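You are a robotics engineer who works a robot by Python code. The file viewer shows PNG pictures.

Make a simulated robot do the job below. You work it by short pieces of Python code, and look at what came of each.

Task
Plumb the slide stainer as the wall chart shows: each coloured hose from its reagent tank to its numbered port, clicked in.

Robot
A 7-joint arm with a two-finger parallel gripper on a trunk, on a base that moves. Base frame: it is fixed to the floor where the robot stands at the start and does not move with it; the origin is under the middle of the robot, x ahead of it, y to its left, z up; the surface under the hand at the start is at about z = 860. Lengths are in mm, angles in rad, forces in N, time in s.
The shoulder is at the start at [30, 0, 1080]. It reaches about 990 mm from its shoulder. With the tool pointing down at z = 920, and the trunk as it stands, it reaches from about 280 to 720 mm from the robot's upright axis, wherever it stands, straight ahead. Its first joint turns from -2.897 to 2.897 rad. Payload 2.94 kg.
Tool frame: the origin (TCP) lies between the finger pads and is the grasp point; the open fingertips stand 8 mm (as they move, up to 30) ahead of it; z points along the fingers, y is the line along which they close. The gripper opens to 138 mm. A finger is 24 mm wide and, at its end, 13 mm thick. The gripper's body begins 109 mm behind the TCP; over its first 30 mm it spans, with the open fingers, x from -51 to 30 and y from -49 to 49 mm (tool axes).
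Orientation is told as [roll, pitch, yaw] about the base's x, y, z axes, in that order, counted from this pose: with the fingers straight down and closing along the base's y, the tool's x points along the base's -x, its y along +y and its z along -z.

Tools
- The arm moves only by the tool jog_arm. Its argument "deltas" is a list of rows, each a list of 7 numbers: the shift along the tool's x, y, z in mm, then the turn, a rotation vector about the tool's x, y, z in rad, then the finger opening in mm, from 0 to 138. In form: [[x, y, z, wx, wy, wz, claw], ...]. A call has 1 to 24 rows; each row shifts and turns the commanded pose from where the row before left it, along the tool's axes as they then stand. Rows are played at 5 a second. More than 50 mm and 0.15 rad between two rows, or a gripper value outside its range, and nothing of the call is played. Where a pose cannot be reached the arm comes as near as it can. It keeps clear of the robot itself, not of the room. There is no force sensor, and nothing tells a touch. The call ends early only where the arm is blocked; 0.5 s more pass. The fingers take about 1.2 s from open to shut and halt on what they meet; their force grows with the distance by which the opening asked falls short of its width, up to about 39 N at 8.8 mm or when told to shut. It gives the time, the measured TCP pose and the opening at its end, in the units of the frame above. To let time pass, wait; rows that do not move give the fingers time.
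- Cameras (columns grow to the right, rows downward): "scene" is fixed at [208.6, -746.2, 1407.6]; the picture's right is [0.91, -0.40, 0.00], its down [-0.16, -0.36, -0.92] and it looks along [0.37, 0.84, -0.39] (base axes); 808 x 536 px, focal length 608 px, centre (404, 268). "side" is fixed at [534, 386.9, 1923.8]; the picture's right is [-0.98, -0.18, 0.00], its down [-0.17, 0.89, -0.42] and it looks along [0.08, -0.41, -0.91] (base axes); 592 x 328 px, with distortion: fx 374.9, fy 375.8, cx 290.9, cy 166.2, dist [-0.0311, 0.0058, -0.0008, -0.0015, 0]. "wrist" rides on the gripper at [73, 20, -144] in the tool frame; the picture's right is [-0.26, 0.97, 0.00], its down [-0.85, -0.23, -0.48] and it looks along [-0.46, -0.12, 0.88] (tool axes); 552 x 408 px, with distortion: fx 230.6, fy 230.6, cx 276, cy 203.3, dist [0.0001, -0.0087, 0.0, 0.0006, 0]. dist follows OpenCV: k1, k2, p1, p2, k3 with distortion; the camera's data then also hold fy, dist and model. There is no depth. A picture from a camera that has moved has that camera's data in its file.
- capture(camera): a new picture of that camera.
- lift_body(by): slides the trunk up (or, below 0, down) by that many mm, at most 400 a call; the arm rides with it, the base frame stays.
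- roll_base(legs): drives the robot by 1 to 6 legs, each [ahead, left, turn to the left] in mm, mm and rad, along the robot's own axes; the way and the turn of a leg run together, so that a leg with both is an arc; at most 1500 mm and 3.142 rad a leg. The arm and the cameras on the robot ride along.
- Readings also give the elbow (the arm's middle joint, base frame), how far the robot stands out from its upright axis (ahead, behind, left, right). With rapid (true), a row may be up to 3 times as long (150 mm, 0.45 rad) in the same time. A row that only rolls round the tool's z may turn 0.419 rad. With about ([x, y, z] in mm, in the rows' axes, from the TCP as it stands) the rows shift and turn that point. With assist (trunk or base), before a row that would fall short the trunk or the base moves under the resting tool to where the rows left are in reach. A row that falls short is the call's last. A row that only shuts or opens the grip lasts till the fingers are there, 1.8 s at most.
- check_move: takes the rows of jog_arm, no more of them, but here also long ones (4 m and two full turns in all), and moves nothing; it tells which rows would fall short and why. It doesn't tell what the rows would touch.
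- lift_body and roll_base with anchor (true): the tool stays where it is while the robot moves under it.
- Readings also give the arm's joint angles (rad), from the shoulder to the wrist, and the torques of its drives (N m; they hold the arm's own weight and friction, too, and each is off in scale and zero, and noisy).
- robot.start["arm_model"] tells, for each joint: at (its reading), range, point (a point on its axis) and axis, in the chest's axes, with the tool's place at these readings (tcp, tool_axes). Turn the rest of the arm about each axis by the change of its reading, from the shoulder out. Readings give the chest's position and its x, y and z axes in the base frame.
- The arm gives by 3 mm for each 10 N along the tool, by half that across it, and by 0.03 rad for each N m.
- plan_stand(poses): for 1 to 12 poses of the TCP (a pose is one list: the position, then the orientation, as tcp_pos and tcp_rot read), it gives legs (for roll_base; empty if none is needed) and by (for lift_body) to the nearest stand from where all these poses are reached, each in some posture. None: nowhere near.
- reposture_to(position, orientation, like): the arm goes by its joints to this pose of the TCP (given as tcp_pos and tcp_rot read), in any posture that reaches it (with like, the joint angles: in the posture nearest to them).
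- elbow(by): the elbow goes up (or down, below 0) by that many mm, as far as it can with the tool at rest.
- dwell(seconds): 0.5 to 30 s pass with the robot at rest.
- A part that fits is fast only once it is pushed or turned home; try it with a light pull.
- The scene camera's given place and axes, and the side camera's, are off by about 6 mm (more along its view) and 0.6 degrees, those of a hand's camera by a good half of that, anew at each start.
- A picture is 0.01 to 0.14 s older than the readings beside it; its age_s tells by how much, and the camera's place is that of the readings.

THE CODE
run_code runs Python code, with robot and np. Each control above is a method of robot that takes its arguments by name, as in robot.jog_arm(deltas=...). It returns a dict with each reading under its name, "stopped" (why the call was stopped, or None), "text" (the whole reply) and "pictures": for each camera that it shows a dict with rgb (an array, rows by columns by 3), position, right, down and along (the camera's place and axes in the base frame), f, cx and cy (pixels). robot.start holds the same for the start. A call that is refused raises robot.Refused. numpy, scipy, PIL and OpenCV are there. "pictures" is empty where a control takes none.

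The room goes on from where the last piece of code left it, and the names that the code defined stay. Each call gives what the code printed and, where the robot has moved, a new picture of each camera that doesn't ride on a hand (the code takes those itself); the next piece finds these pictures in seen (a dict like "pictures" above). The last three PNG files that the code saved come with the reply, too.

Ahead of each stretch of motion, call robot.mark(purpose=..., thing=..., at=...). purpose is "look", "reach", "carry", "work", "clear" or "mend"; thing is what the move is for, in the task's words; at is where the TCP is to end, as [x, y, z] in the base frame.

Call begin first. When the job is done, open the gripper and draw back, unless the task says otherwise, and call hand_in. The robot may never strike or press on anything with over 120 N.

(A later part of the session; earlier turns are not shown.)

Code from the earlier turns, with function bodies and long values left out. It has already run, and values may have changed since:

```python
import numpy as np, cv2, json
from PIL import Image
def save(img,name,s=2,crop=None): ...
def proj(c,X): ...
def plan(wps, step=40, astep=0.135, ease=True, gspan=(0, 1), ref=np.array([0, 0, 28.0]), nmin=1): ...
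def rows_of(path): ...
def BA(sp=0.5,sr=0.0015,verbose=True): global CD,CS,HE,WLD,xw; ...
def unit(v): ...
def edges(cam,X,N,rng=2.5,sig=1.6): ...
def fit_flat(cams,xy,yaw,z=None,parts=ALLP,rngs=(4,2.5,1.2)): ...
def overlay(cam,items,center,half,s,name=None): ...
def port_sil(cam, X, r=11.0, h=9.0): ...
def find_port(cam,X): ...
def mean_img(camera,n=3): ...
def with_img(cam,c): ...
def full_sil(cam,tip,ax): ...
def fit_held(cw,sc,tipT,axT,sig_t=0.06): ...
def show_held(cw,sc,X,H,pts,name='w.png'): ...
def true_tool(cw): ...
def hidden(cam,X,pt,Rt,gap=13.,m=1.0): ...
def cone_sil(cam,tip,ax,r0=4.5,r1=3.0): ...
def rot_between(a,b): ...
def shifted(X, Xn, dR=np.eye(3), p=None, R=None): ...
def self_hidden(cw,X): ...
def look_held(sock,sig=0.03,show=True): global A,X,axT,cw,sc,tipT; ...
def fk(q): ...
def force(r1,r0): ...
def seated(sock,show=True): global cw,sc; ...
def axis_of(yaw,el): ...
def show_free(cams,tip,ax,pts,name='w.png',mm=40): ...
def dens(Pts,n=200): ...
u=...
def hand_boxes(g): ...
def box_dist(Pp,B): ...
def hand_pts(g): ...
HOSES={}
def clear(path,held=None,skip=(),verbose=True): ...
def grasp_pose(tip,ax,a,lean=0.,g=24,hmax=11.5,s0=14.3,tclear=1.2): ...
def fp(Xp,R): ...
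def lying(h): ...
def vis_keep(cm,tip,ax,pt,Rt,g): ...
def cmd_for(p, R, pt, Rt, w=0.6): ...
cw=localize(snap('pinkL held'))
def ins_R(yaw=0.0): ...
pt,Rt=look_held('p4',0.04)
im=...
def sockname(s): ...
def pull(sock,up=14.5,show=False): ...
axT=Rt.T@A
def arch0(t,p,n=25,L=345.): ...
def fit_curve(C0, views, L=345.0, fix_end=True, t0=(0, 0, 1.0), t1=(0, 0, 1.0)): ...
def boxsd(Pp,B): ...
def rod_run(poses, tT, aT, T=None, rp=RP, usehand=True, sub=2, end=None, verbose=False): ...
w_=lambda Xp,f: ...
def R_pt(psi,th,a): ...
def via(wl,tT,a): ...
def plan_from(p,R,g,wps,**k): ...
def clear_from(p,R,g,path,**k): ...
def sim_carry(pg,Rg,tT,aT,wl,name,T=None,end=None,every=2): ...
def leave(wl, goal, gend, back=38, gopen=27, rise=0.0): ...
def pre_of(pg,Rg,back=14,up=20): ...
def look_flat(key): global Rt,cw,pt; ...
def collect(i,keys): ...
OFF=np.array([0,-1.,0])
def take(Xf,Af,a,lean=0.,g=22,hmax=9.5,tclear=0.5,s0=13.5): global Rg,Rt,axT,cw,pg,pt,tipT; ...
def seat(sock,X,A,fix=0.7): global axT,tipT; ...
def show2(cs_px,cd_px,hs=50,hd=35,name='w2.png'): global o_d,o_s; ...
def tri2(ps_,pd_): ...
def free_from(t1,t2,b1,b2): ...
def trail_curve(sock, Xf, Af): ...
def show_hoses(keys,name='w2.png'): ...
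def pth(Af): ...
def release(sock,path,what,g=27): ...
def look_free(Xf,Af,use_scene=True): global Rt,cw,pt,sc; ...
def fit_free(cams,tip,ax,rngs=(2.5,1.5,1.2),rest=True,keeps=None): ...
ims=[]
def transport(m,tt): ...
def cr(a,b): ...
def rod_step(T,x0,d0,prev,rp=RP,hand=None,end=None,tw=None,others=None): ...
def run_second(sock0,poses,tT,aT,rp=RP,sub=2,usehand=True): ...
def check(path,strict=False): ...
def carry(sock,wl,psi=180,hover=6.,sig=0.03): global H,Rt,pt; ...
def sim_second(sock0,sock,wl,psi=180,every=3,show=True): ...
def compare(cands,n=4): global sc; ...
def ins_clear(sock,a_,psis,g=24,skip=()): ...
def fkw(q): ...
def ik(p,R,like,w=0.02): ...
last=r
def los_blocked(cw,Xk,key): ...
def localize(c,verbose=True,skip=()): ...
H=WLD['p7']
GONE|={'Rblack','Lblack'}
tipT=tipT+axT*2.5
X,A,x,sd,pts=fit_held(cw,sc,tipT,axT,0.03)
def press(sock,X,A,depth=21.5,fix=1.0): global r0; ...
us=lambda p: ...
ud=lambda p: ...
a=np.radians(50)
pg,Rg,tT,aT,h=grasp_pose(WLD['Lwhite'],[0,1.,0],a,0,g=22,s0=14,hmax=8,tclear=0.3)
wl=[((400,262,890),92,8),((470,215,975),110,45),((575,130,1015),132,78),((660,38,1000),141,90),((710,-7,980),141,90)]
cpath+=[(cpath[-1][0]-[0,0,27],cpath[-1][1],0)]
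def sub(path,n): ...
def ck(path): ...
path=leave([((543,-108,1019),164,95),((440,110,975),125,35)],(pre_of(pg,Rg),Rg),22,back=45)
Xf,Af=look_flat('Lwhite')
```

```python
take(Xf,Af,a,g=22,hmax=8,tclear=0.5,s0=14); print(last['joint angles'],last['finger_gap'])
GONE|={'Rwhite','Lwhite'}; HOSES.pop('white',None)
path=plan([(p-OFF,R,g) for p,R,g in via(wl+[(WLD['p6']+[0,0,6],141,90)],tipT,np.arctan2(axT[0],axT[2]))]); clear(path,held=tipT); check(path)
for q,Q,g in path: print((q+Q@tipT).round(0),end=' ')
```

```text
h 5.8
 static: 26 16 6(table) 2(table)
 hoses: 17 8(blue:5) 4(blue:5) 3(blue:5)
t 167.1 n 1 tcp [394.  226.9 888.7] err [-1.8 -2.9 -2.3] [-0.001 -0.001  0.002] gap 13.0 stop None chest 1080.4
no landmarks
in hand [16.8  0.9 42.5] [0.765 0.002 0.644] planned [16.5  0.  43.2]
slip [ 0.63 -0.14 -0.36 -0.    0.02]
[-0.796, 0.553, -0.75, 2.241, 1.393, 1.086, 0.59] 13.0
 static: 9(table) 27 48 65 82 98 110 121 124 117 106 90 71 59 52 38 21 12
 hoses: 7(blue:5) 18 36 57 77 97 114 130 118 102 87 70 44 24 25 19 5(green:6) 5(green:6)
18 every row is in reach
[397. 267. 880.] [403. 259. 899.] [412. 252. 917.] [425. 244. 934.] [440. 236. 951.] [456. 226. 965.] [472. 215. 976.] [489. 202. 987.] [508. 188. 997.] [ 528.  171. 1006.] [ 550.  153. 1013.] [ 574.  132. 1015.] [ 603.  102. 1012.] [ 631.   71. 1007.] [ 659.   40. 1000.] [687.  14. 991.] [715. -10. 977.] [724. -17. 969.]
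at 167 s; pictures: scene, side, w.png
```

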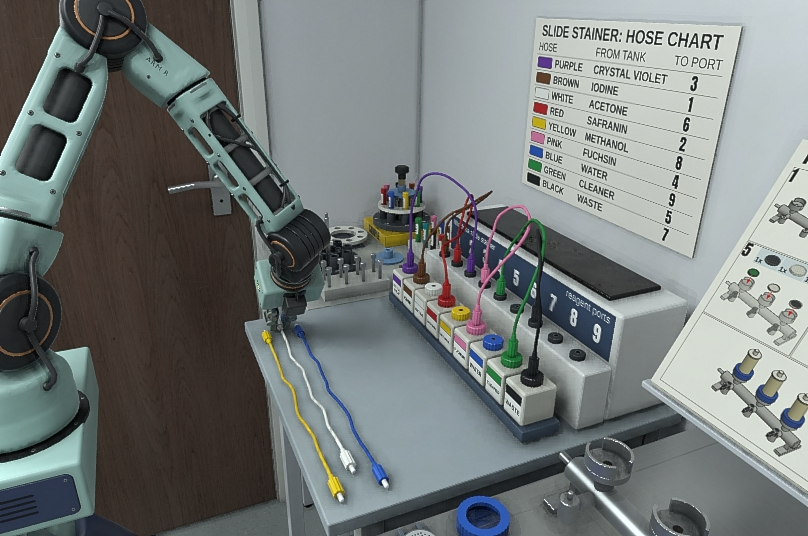

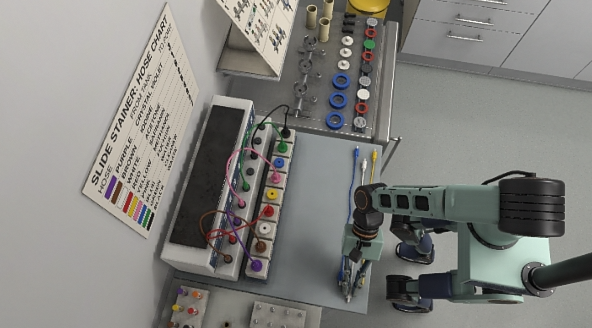

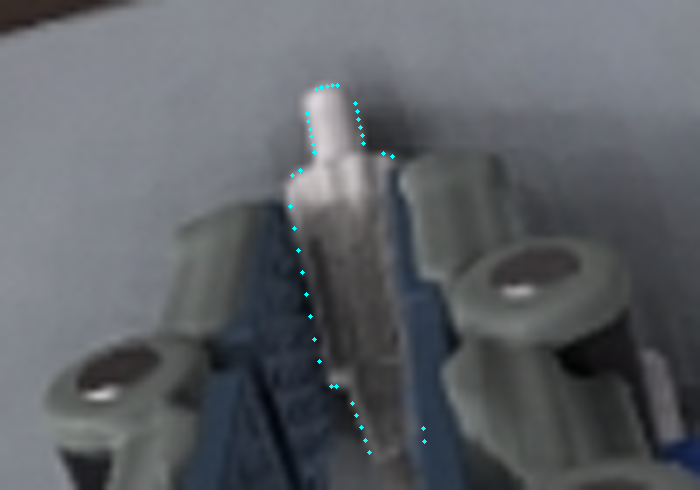

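```python
carry('p6',wl,psi=141,sig=0.03)
```

```text
static: 9(table) 27 48 65 82 98 110 121 124 117 106 90 71 59 52 38 21 12
 hoses: 7(blue:5) 18 36 57 77 97 114 130 118 102 87 70 44 24 25 19 5(green:6) 5(green:6)
18 every row is in reach
t 171.3 n 18 tcp [ 706.5   -5.8 1008.3] err [-0.3 -2.  -1.9] [-0.003  0.001 -0.001] gap 13.0 stop None chest 1079.8
[-0.911, 0.845, -1.033, 1.613, 0.031, 0.415, 0.948]
loc t5:0.0 p6:0.1 t7:0.1 p8:0.2 [ 0.431  0.925  0.47  -0.001 -0.002 -0.   ]
p6 tip-hole [ 2.9  -2.37  4.34] axis [-0.008  0.016 -1.   ] slip [ 0.5  -0.2  -1.23  0.02  0.01] sd [0.15 0.01] tool-cmd [ 2.3 -2.9 -1.1]
by grasp [ 2.27 -1.9   4.84] [-0.001 -0.001 -1.   ]
at 171 s; pictures: scene, side, w.png
```

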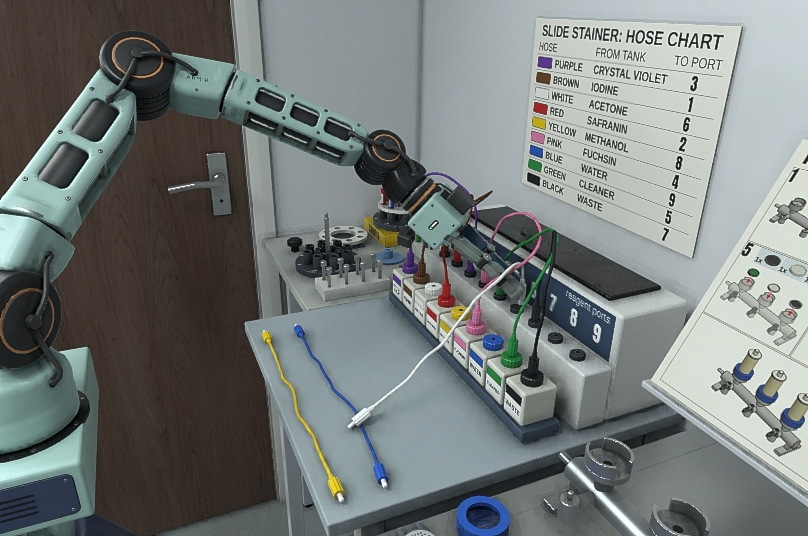

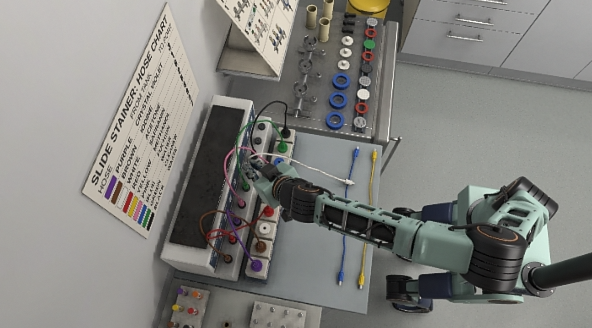

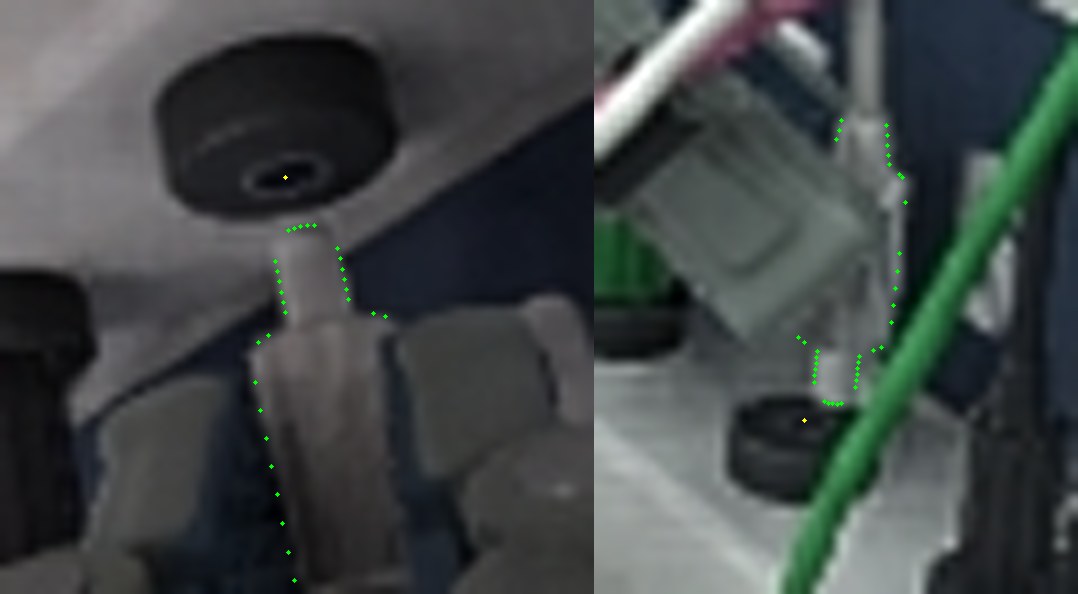

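```python
seat('p6',H+[2.75,-2.3,4.4],unit([-0.006,0.012,-1]))
sc=with_img(CS,mean_img('scene',2)); sd_=with_img(CD,mean_img('side',2)); show2((365,415),(345,180))
```

```text
t 173.0 n 6 tcp [702.7  -2.2 993.5] err [-0.6 -1.1  9.5] [-0.011 -0.017 -0.002] gap 13.0 stop None chest 1079.7
force [-1.  1. 18.]
p6 tip by tool [  0.    0.1 -10.9] tool-cmd [ 2.3 -2.3  9. ]
t 173.6 n 2 tcp [704.4  -3.3 993.4] err [ 0.6 -2.2 -5.1] [-0.006 -0.001 -0.004] gap 12.7 stop None chest 1079.8
force [ 3.  -0.7 -3.8]
p6 tip by tool [ -0.1   0.3 -11. ] tool-cmd [ 2.3 -2.4 -5.2]
HOLDS
at 174 s; pictures: scene, side, w.png, w2.png
```

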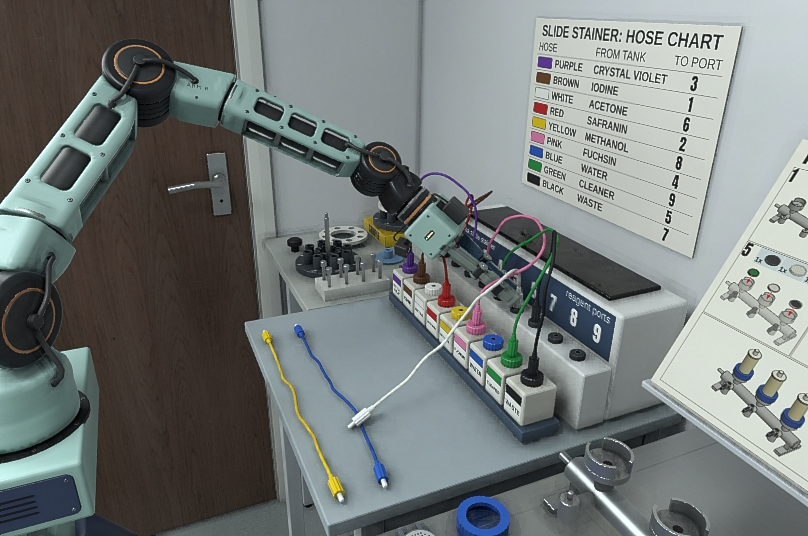

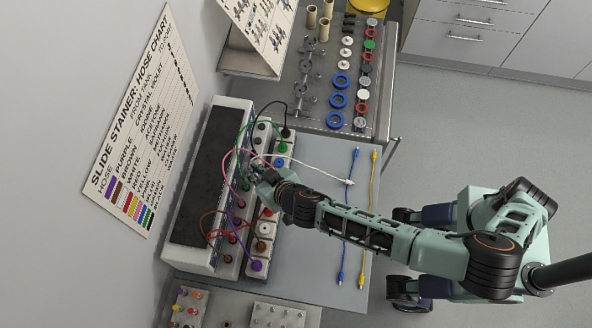

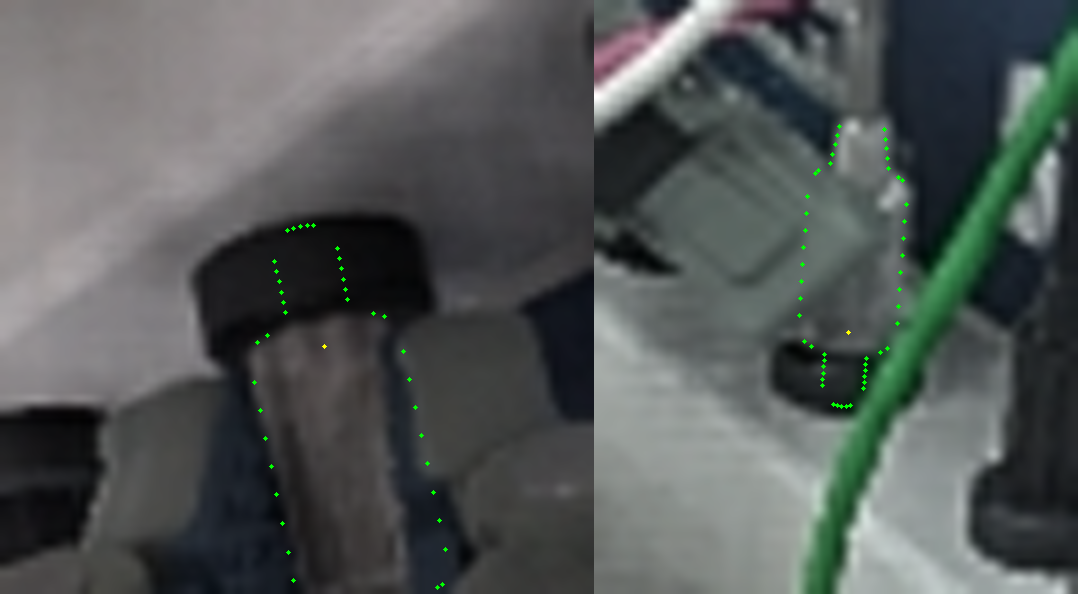

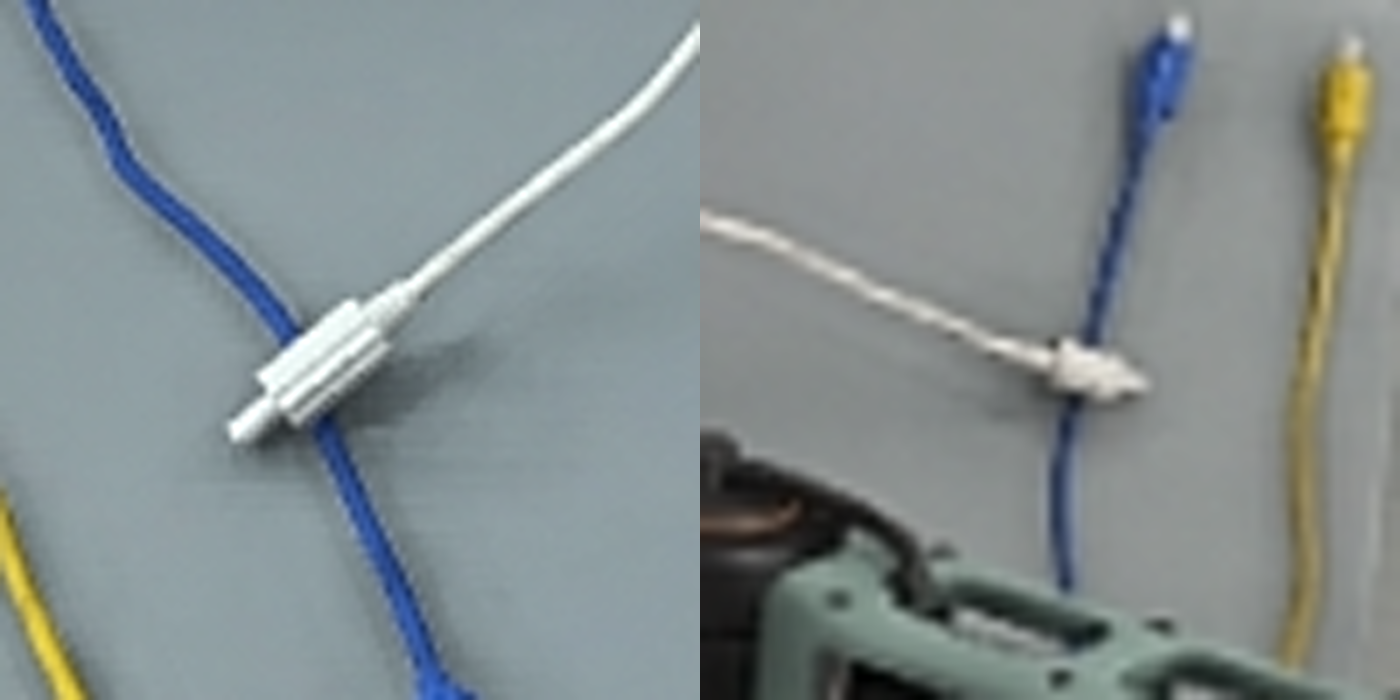

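```python
Xf,Af=free_from((232,438),(1148,387),(415,287),(1020,350))
save(sc['rgb'],'sc.png',6,(410,160,610,390)); save(sd_['rgb'],'sd.png',8,(190,90,320,280))
for a_ in (40,45,50,55):
    p_,R_,t_,_,h=grasp_pose(Xf,Af,np.radians(a_),0,g=22,s0=14,hmax=8,tclear=6.5); print(a_,p_,h)
```

```text
[417.9 -77.5 863. ] [459.2 -72.9 884.3] 46.7
[419.3 -77.5 862.2] [-0.865 -0.131 -0.484] psi 189.0 th 29.0 [ 0.25  0.01  0.01 -0.44 -0.21 -0.18 -0.66]
40 [447.004 -73.339 898.781] 8.0
45 [445.819 -73.519 899.28 ] 8.0
50 [444.553 -73.71  899.496] 8.0
55 [443.216 -73.913 899.426] 8.0
at 174 s; pictures: w.png, sc.png, sd.png
```

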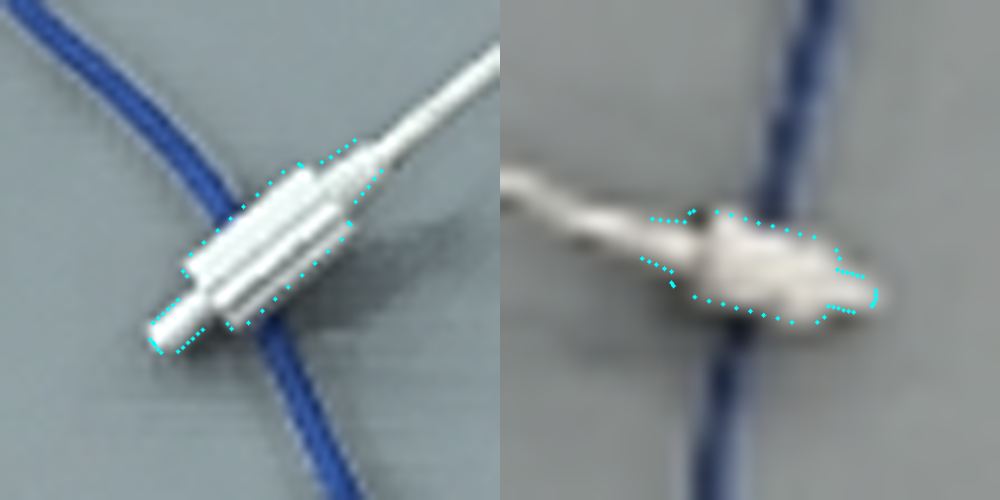

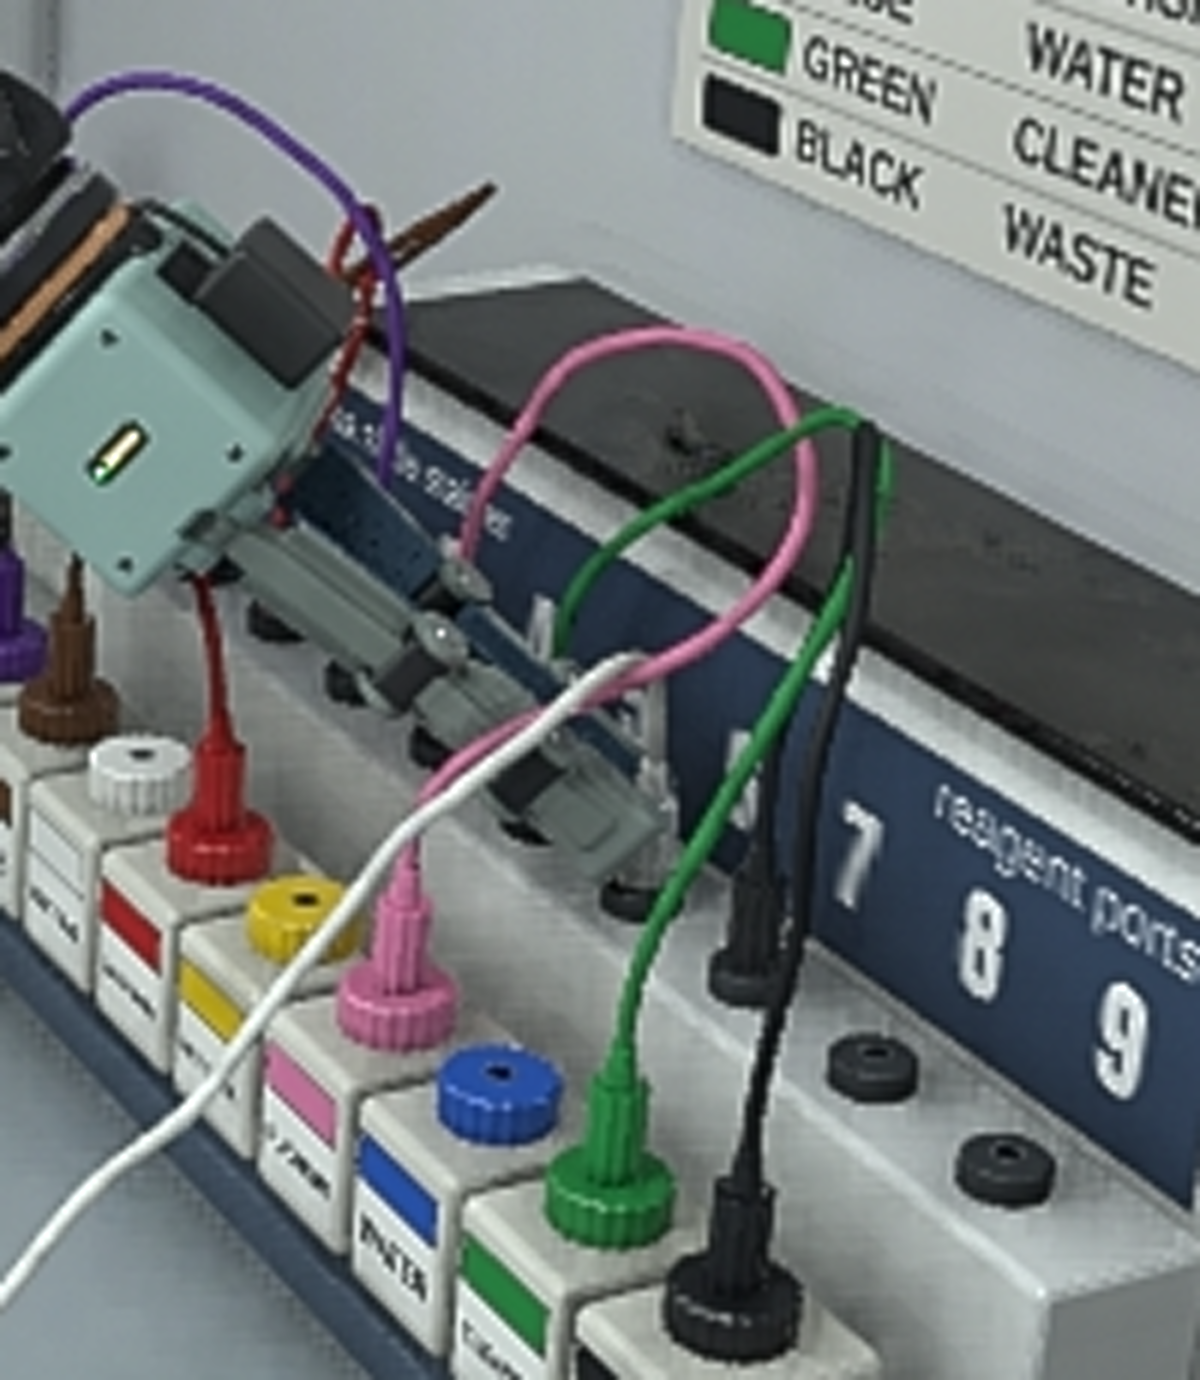

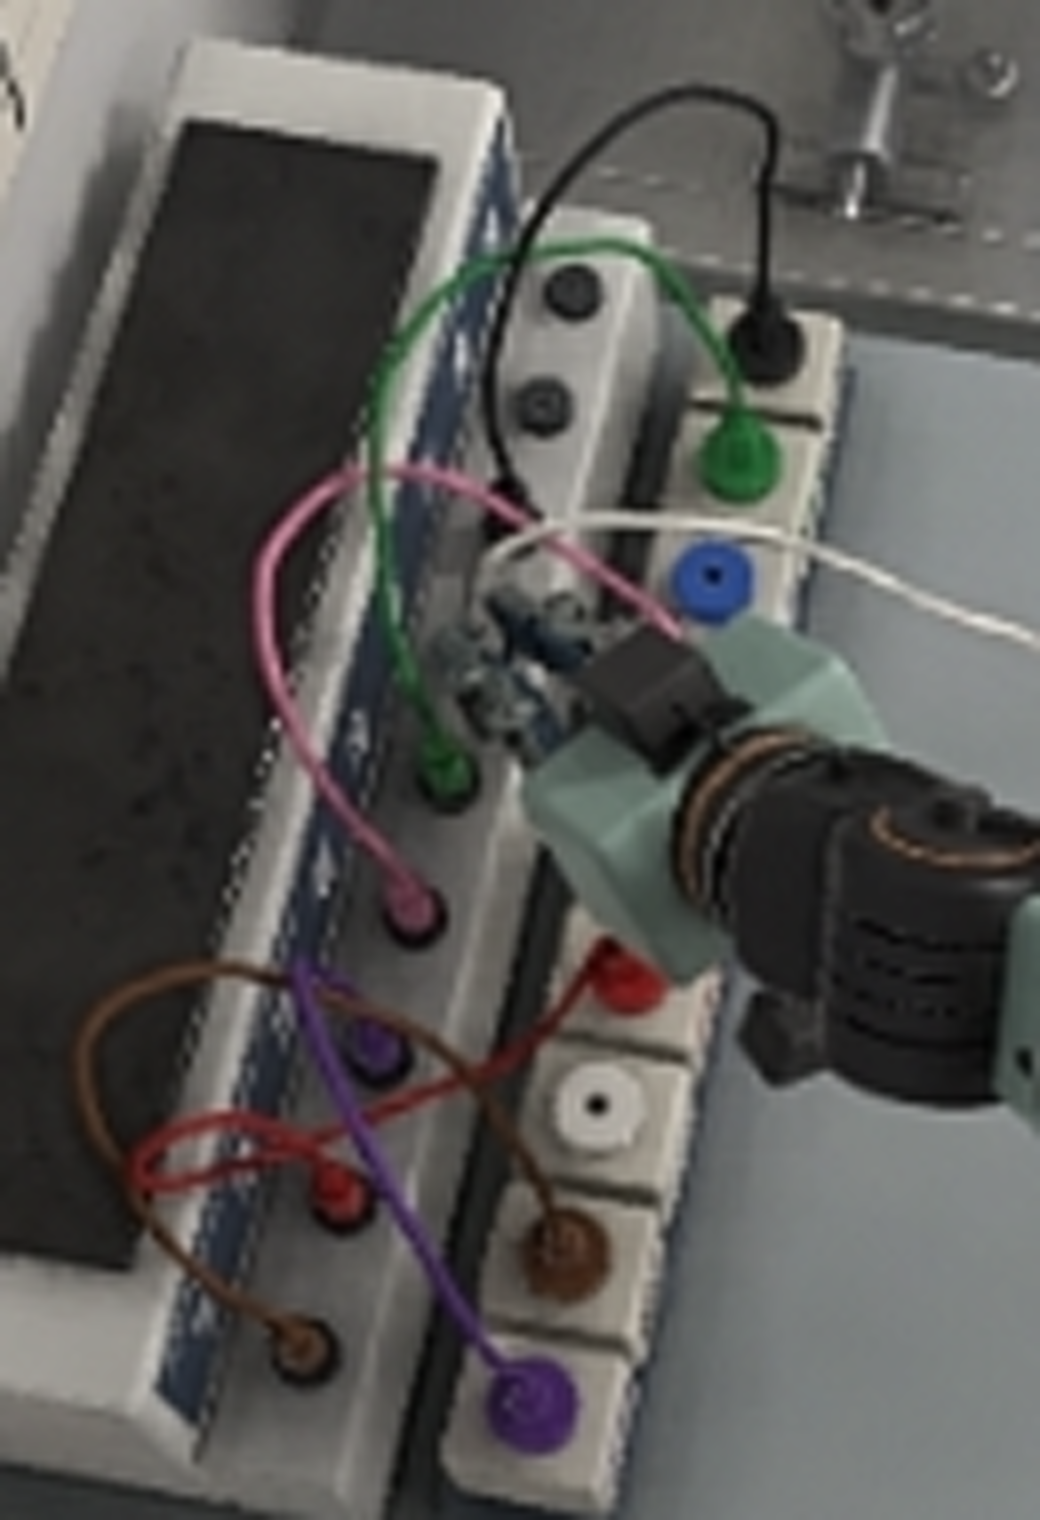

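```python
C_=trail_curve('p6',Xf,Af)[0]; print(C_[::6].round(0).tolist())
ws_=np.r_[us([(655,740),(650,680),(625,660),(560,715),(480,775),(400,835),(330,925),(260,1025),(200,1100),(110,1175),(10,1290)]),[[400,385],[385,398]]]
wd_=np.r_[ud([(482,590),(495,555),(540,530),(620,518),(720,525),(820,550),(920,595),(1030,638)]),[[330,175],[338,179]]]
HOSES['white']=dens(fit_curve(dens(C_,13),[(sc,ws_[:-2]),(sd_,wd_[:-2])],t1=tuple(-Af)),70); print(HOSES['white'][::7].round(0).tolist())
a=np.radians(45)
pg,Rg,tT,aT,h=grasp_pose(Xf,Af,a,0,g=22,s0=14,hmax=8,tclear=6.5)
path=leave([((625,50,1040),148,86),((510,-5,985),172,55)],(pre_of(pg,Rg,30,5),Rg),22,back=50)
clear(path); check(path); show_hoses(['white'])
```

```text
[[724.0, -18.0, 997.0], [708.0, -22.0, 1027.0], [677.0, -29.0, 1040.0], [643.0, -36.0, 1032.0], [614.0, -43.0, 1014.0], [587.0, -48.0, 991.0], [563.0, -53.0, 966.0], [538.0, -58.0, 942.0], [511.0, -63.0, 919.0], [483.0, -68.0, 898.0]]
[[724.0, -18.0, 997.0], [711.0, -28.0, 1028.0], [681.0, -43.0, 1034.0], [649.0, -52.0, 1022.0], [619.0, -58.0, 1006.0], [593.0, -64.0, 983.0], [568.0, -68.0, 960.0], [541.0, -70.0, 938.0], [513.0, -71.0, 917.0], [484.0, -71.0, 898.0]]
 static: 16 35 62 80 85 91 94 99 107 112 95 74 52 43
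 hoses: -1(green:6) 9(pink:11) 22 38 52 68 79 73 64 55 44 32 20 17
14 every row is in reach
at 174 s; pictures: scene, side, w2.png
```

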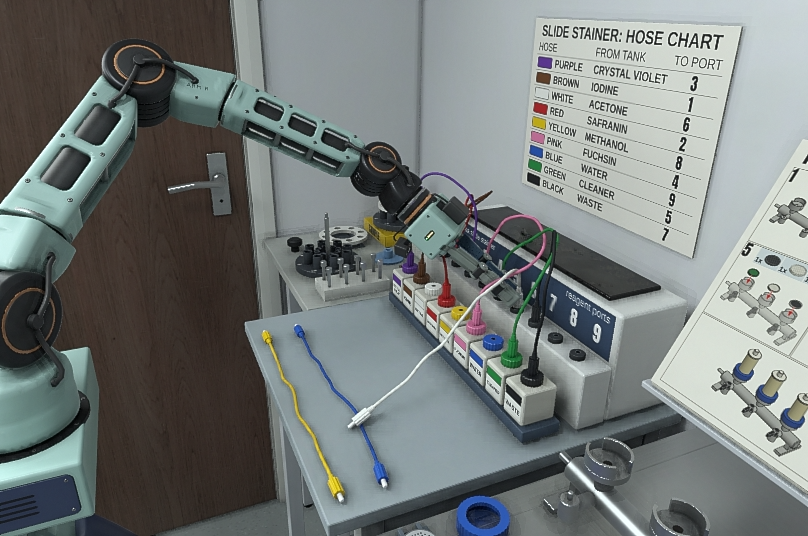

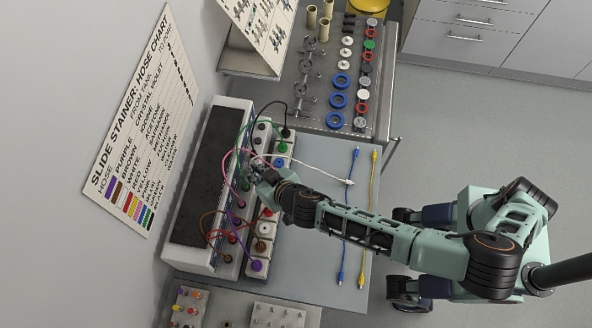

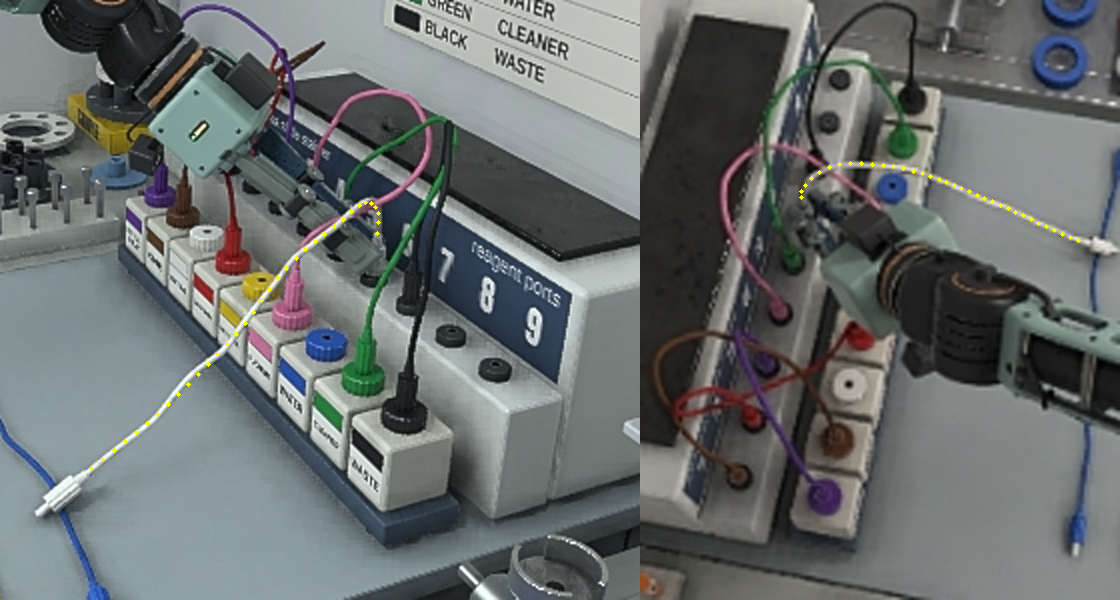

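```python
path=leave([((625,50,1040),148,86),((510,-5,985),172,55)],(pre_of(pg,Rg,30,5),Rg),22,back=50,gopen=24)
check(path,True)
release('p6',path,"white hose's free plug",g=24); print(last['joint angles'])
Xg,Ag=look_free(Xf,Af)
```

```text
14 every row is in reach
t 174.2 n 1 tcp [703.2  -3.  996.9] err [-0.6 -1.9 -1.6] [-0.004  0.001 -0.003] gap 23.5 stop None chest 1079.2
t 177.5 n 14 tcp [449.6 -74.2 932.9] err [-4.4 -2.9 -0.2] [-0.002  0.001 -0.006] gap 22.4 stop None chest 1079.1
[-0.398, 0.595, -0.702, 1.735, 0.276, 1.215, -0.541]
loc Ryellow:0.7 Rblue:0.7 [ 0.404 -0.091 -0.161  0.    -0.001 -0.   ]
[418.4 -77.9 862.4] [-0.885 -0.096 -0.456] moved [-0.8 -0.3  0.1] [-0.02  0.03  0.03] sd [ 0.27  0.    0.01 -0.   -0.    0.09 -1.03] tool-cmd [-3.8 -2.8 -0. ]
at 177 s; pictures: scene, side, w.png
```

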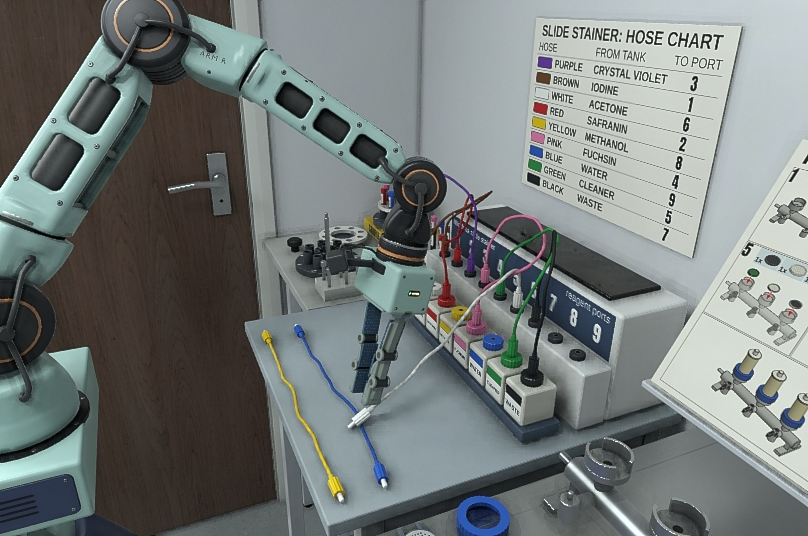

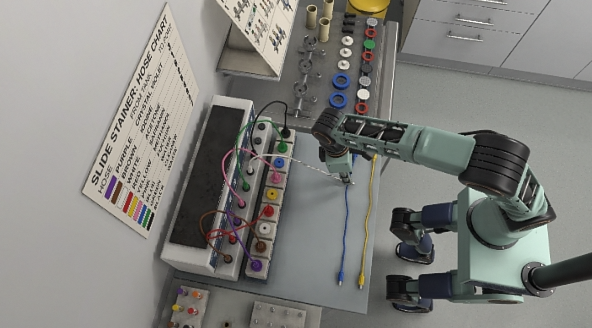

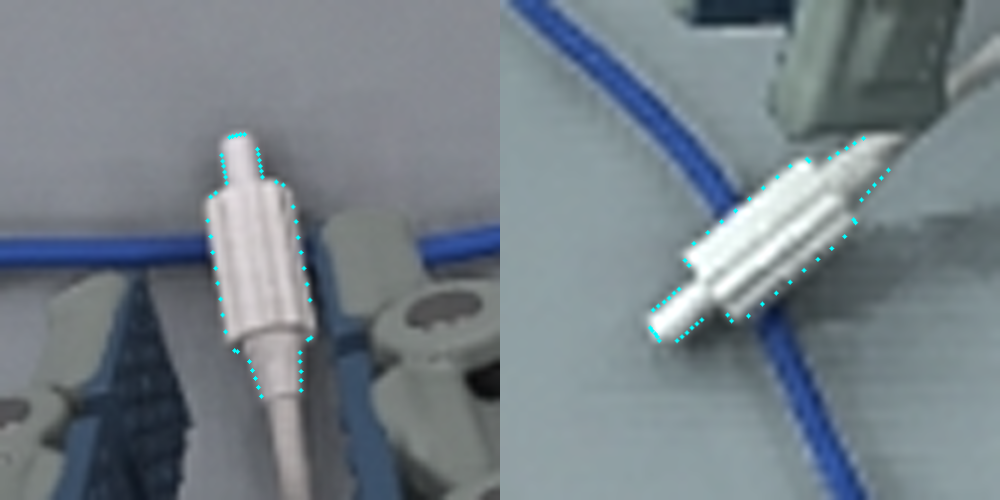

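```python
take(Xg,Ag,a,g=22,hmax=8,tclear=6.5,s0=14); print(last['joint angles'],last['finger_gap'])
HOSES.pop('white',None)
wl=[((436,-66,895),185,36),((505,30,950),182,62),((605,120,975),180,86)]
Pb=sim_second('p6','t3',wl,180,every=2)
```

```text
h 8.0
 static: 37 25 13 9(table)
 hoses: 37 25 13 9(blue:5)
t 179.5 n 1 tcp [446.5 -74.7 896.7] err [-2.5 -2.1 -1.8] [-0.003 -0.002 -0.002] gap 12.7 stop None chest 1079.1
loc Ryellow:0.4 Rblue:0.8 [-0.697 -0.452  0.526 -0.001  0.001 -0.001]
in hand [17.6  2.1 41.7] [0.706 0.002 0.708] planned [15.6  0.  43. ]
slip [-0.25 -0.2   0.5   0.    0.02]
[-0.363, 0.668, -0.672, 1.74, 0.311, 1.176, -0.532] 12.7
 static: 12 30 49 66 79 91 82 64 39 12 5(cap3) -6(cap3)
 hoses: 17 38 63 85 107 108 84 59 32 12 10 10
0 [420. -76. 864.] tw 0 top [ 671.  -32. 1042.] [(1, 'pink')]
2 [440. -62. 900.] tw 0 top [ 661.  -34. 1069.] [(-1, 'pink')]
4 [475. -12. 933.] tw -23 top [ 642.  -20. 1100.] [(4, 'pink')]
6 [519.  46. 956.] tw -59 top [ 643.   15. 1121.] [(10, 'pink'), (16, 'green')]
8 [574. 101. 972.] tw -98 top [ 669.   49. 1132.] [(6, 'green'), (17, 'pink')]
10 [640. 130. 960.] tw -134 top [ 688.   60. 1131.] [(1, 'green'), (15, 'pink'), (17, 'red')]
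12 [650. 132. 936.] tw -138 top [ 672.   52. 1119.] [(9, 'red'), (10, 'green'), (15, 'pink')]
at 180 s; pictures: scene, side, w.png
```

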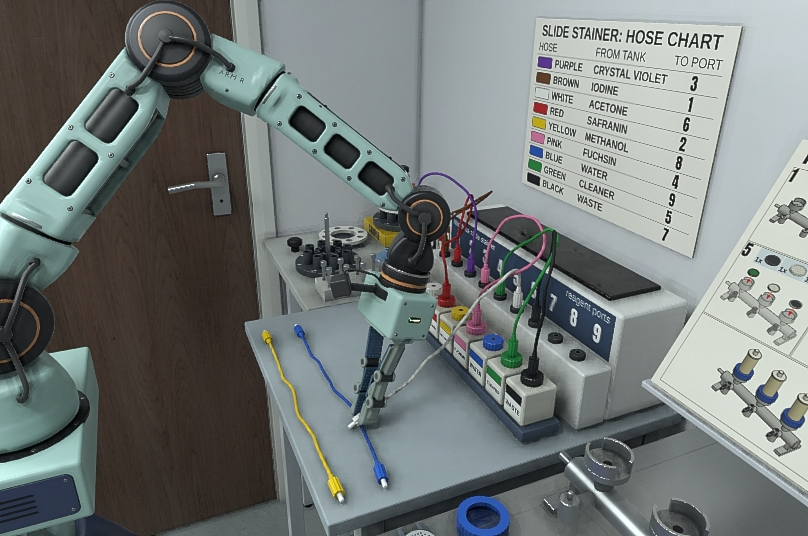

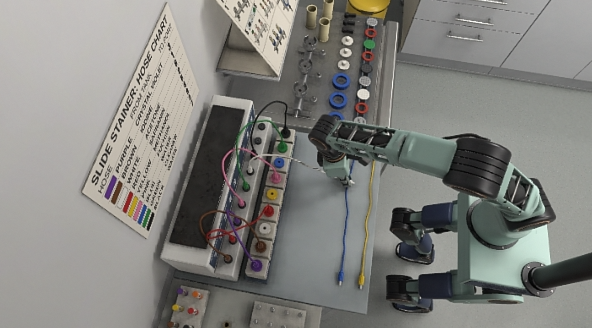

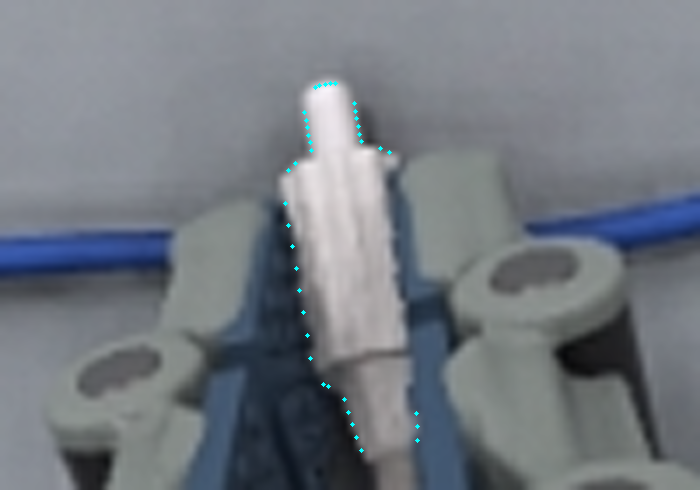

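```python
wl=[((436,-66,895),184,36),((505,30,950),178,62),((605,126,975),174,86)]
carry('t3',wl,psi=174,sig=0.03)
```

```text
static: 12 30 49 66 80 91 82 66 40 13 5(cap3)
 hoses: 17 38 63 86 108 106 84 62 36 14 13
11 every row is in reach
t 182.3 n 11 tcp [633.7 134.5 993.3] err [ 0.1 -0.2 -1.8] [ 0.001 -0.001 -0.003] gap 12.5 stop None chest 1079.2
[-1.03, 0.506, -0.829, 1.957, 0.101, 0.112, 0.417]
loc t3:0.0 t5:0.2 t7:0.1 p8:0.2 p9:0.2 [-0.421  1.163  0.171 -0.001 -0.002 -0.003]
t3 tip-hole [-0.33  1.95  4.54] axis [-0.106  0.037 -0.994] slip [-0.28 -0.23 -0.41  0.11  0.03] sd [0.55 0.03] tool-cmd [ 2.3  0.3 -1.9]
by grasp [2.22 1.19 4.09] [-0.001 -0.    -1.   ]
at 182 s; pictures: scene, side, w.png
```

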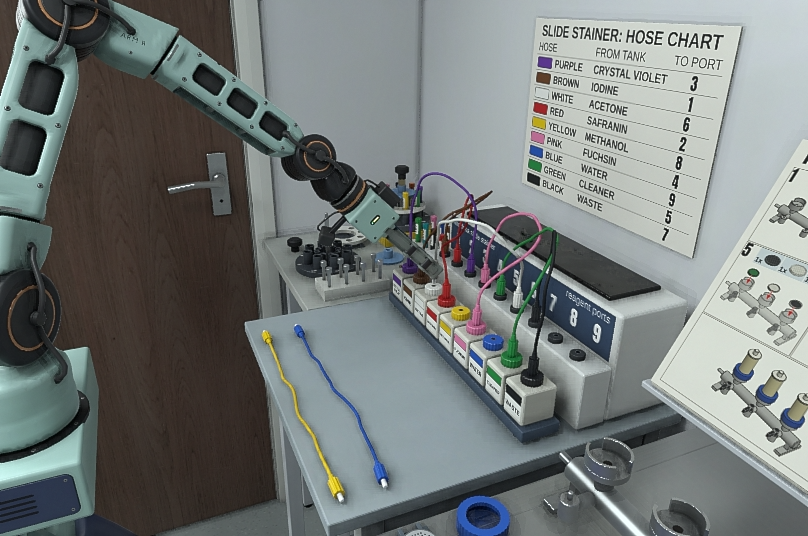

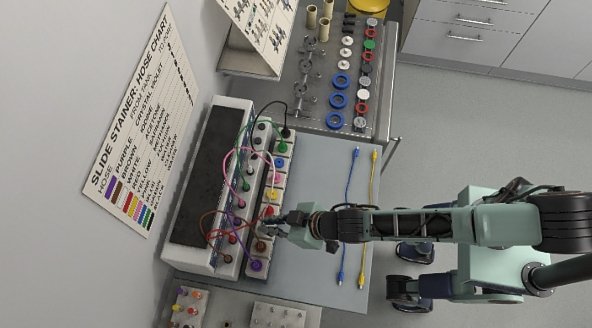

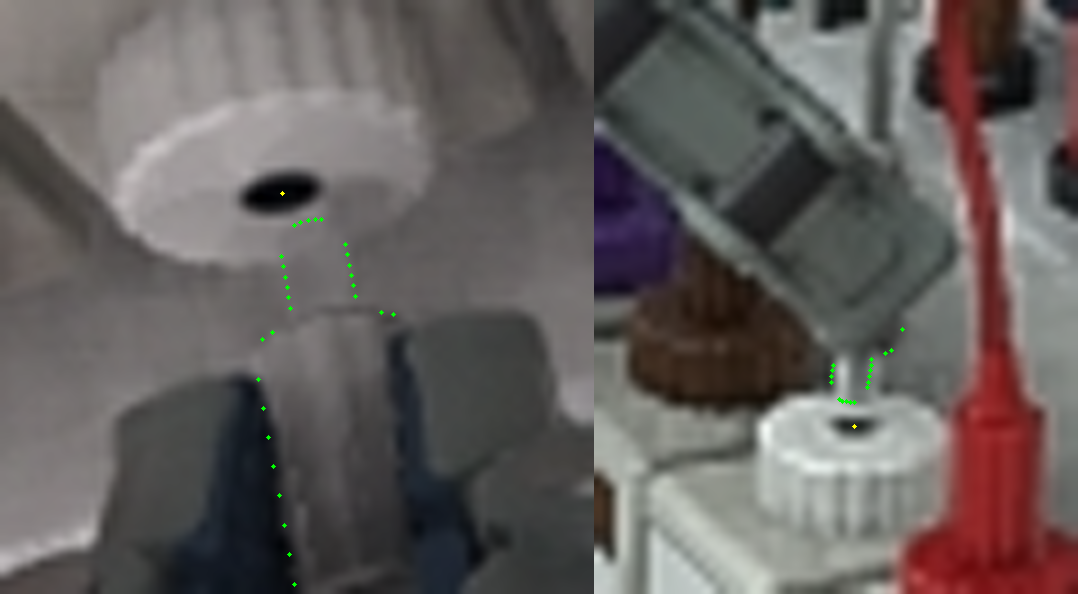

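```python
compare([(X-H,A),(pt+Rt@tipT-H,Rt@axT)],6)
im=mean_img('wrist',6).astype(float); u=proj(cw,H)[0].round().astype(int); crop=im[u[1]-20:u[1]+60,u[0]-30:u[0]+35]
lo,hi=np.percentile(crop,[35,99]); cr=np.clip((crop-lo)/(hi-lo),0,1)*255
cw2=dict(cw); cw2['rgb']=(np.clip((im-lo)/(hi-lo),0,1)*255).astype(np.uint8)
ims=[overlay(cw2,[(full_sil(cw,P_,unit(A_))[0],(0,255,255))],u+[2,20],(30,40),8) for P_,A_ in [(X,A),(pt+Rt@tipT,Rt@axT)]]+[overlay(cw2,[],u+[2,20],(30,40),8)]
Image.fromarray(np.hstack(ims)).save('w2.png')
```

```text
Traceback (most recent call last):
  File "code121", line 2, in <module>
    im=mean_img('wrist',6).astype(float); u=proj(cw,H)[0].round().astype(int); crop=im[u[1]-20:u[1]+60,u[0]-30:u[0]+35]
       ^^^^^^^^^^^^^^^^^^^^^^^^^^
AttributeError: 'dict' object has no attribute 'astype'
at 182 s; pictures: w.png
```

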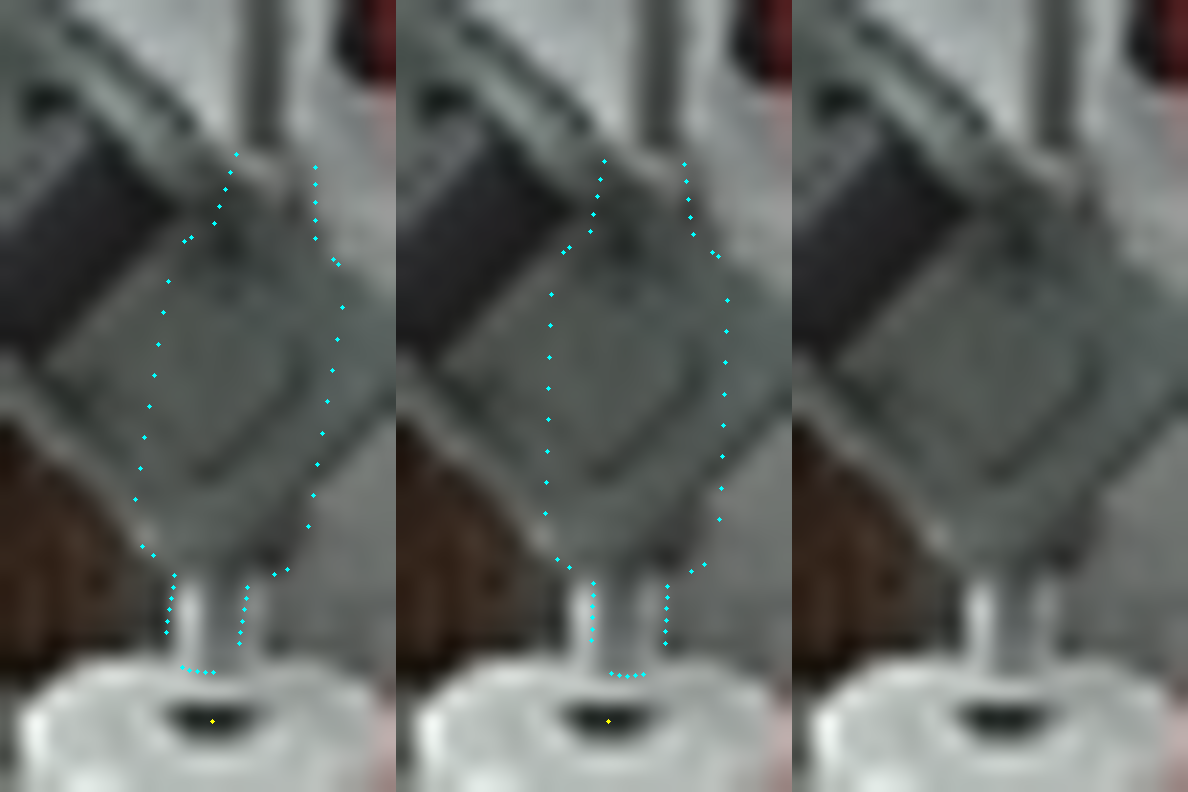

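```python
im=mean_img('wrist',6)['rgb'].astype(float); u=proj(cw,H)[0].round().astype(int); crop=im[u[1]-20:u[1]+60,u[0]-30:u[0]+35]
lo,hi=np.percentile(crop,[35,97])
cw2=dict(cw); cw2['rgb']=(np.clip((im-lo)/(hi-lo),0,1)*255).astype(np.uint8)
cands=[(np.array([0.9,1.6,4.4]),unit([-0.055,0.015,-1])),(np.array([0.7,1.0,4.4]),unit([-0.055,0.0,-1]))]
ims=[overlay(cw2,[(full_sil(cw,H+P_,unit(A_))[0],(0,255,255))],u+[4,22],(26,42),9) for P_,A_ in cands]+[overlay(cw2,[],u+[4,22],(26,42),9)]
Image.fromarray(np.hstack(ims)).save('w2.png'); compare(cands,4)
for P_,A_ in cands: print(Rt.T@(H+P_-pt),Rt.T@A_)
```

```text
[18.232  0.261 40.378] [0.744 0.009 0.668]
[18.326 -0.357 40.285] [ 0.743 -0.006  0.669]
at 182 s; pictures: w2.png, w.png
```

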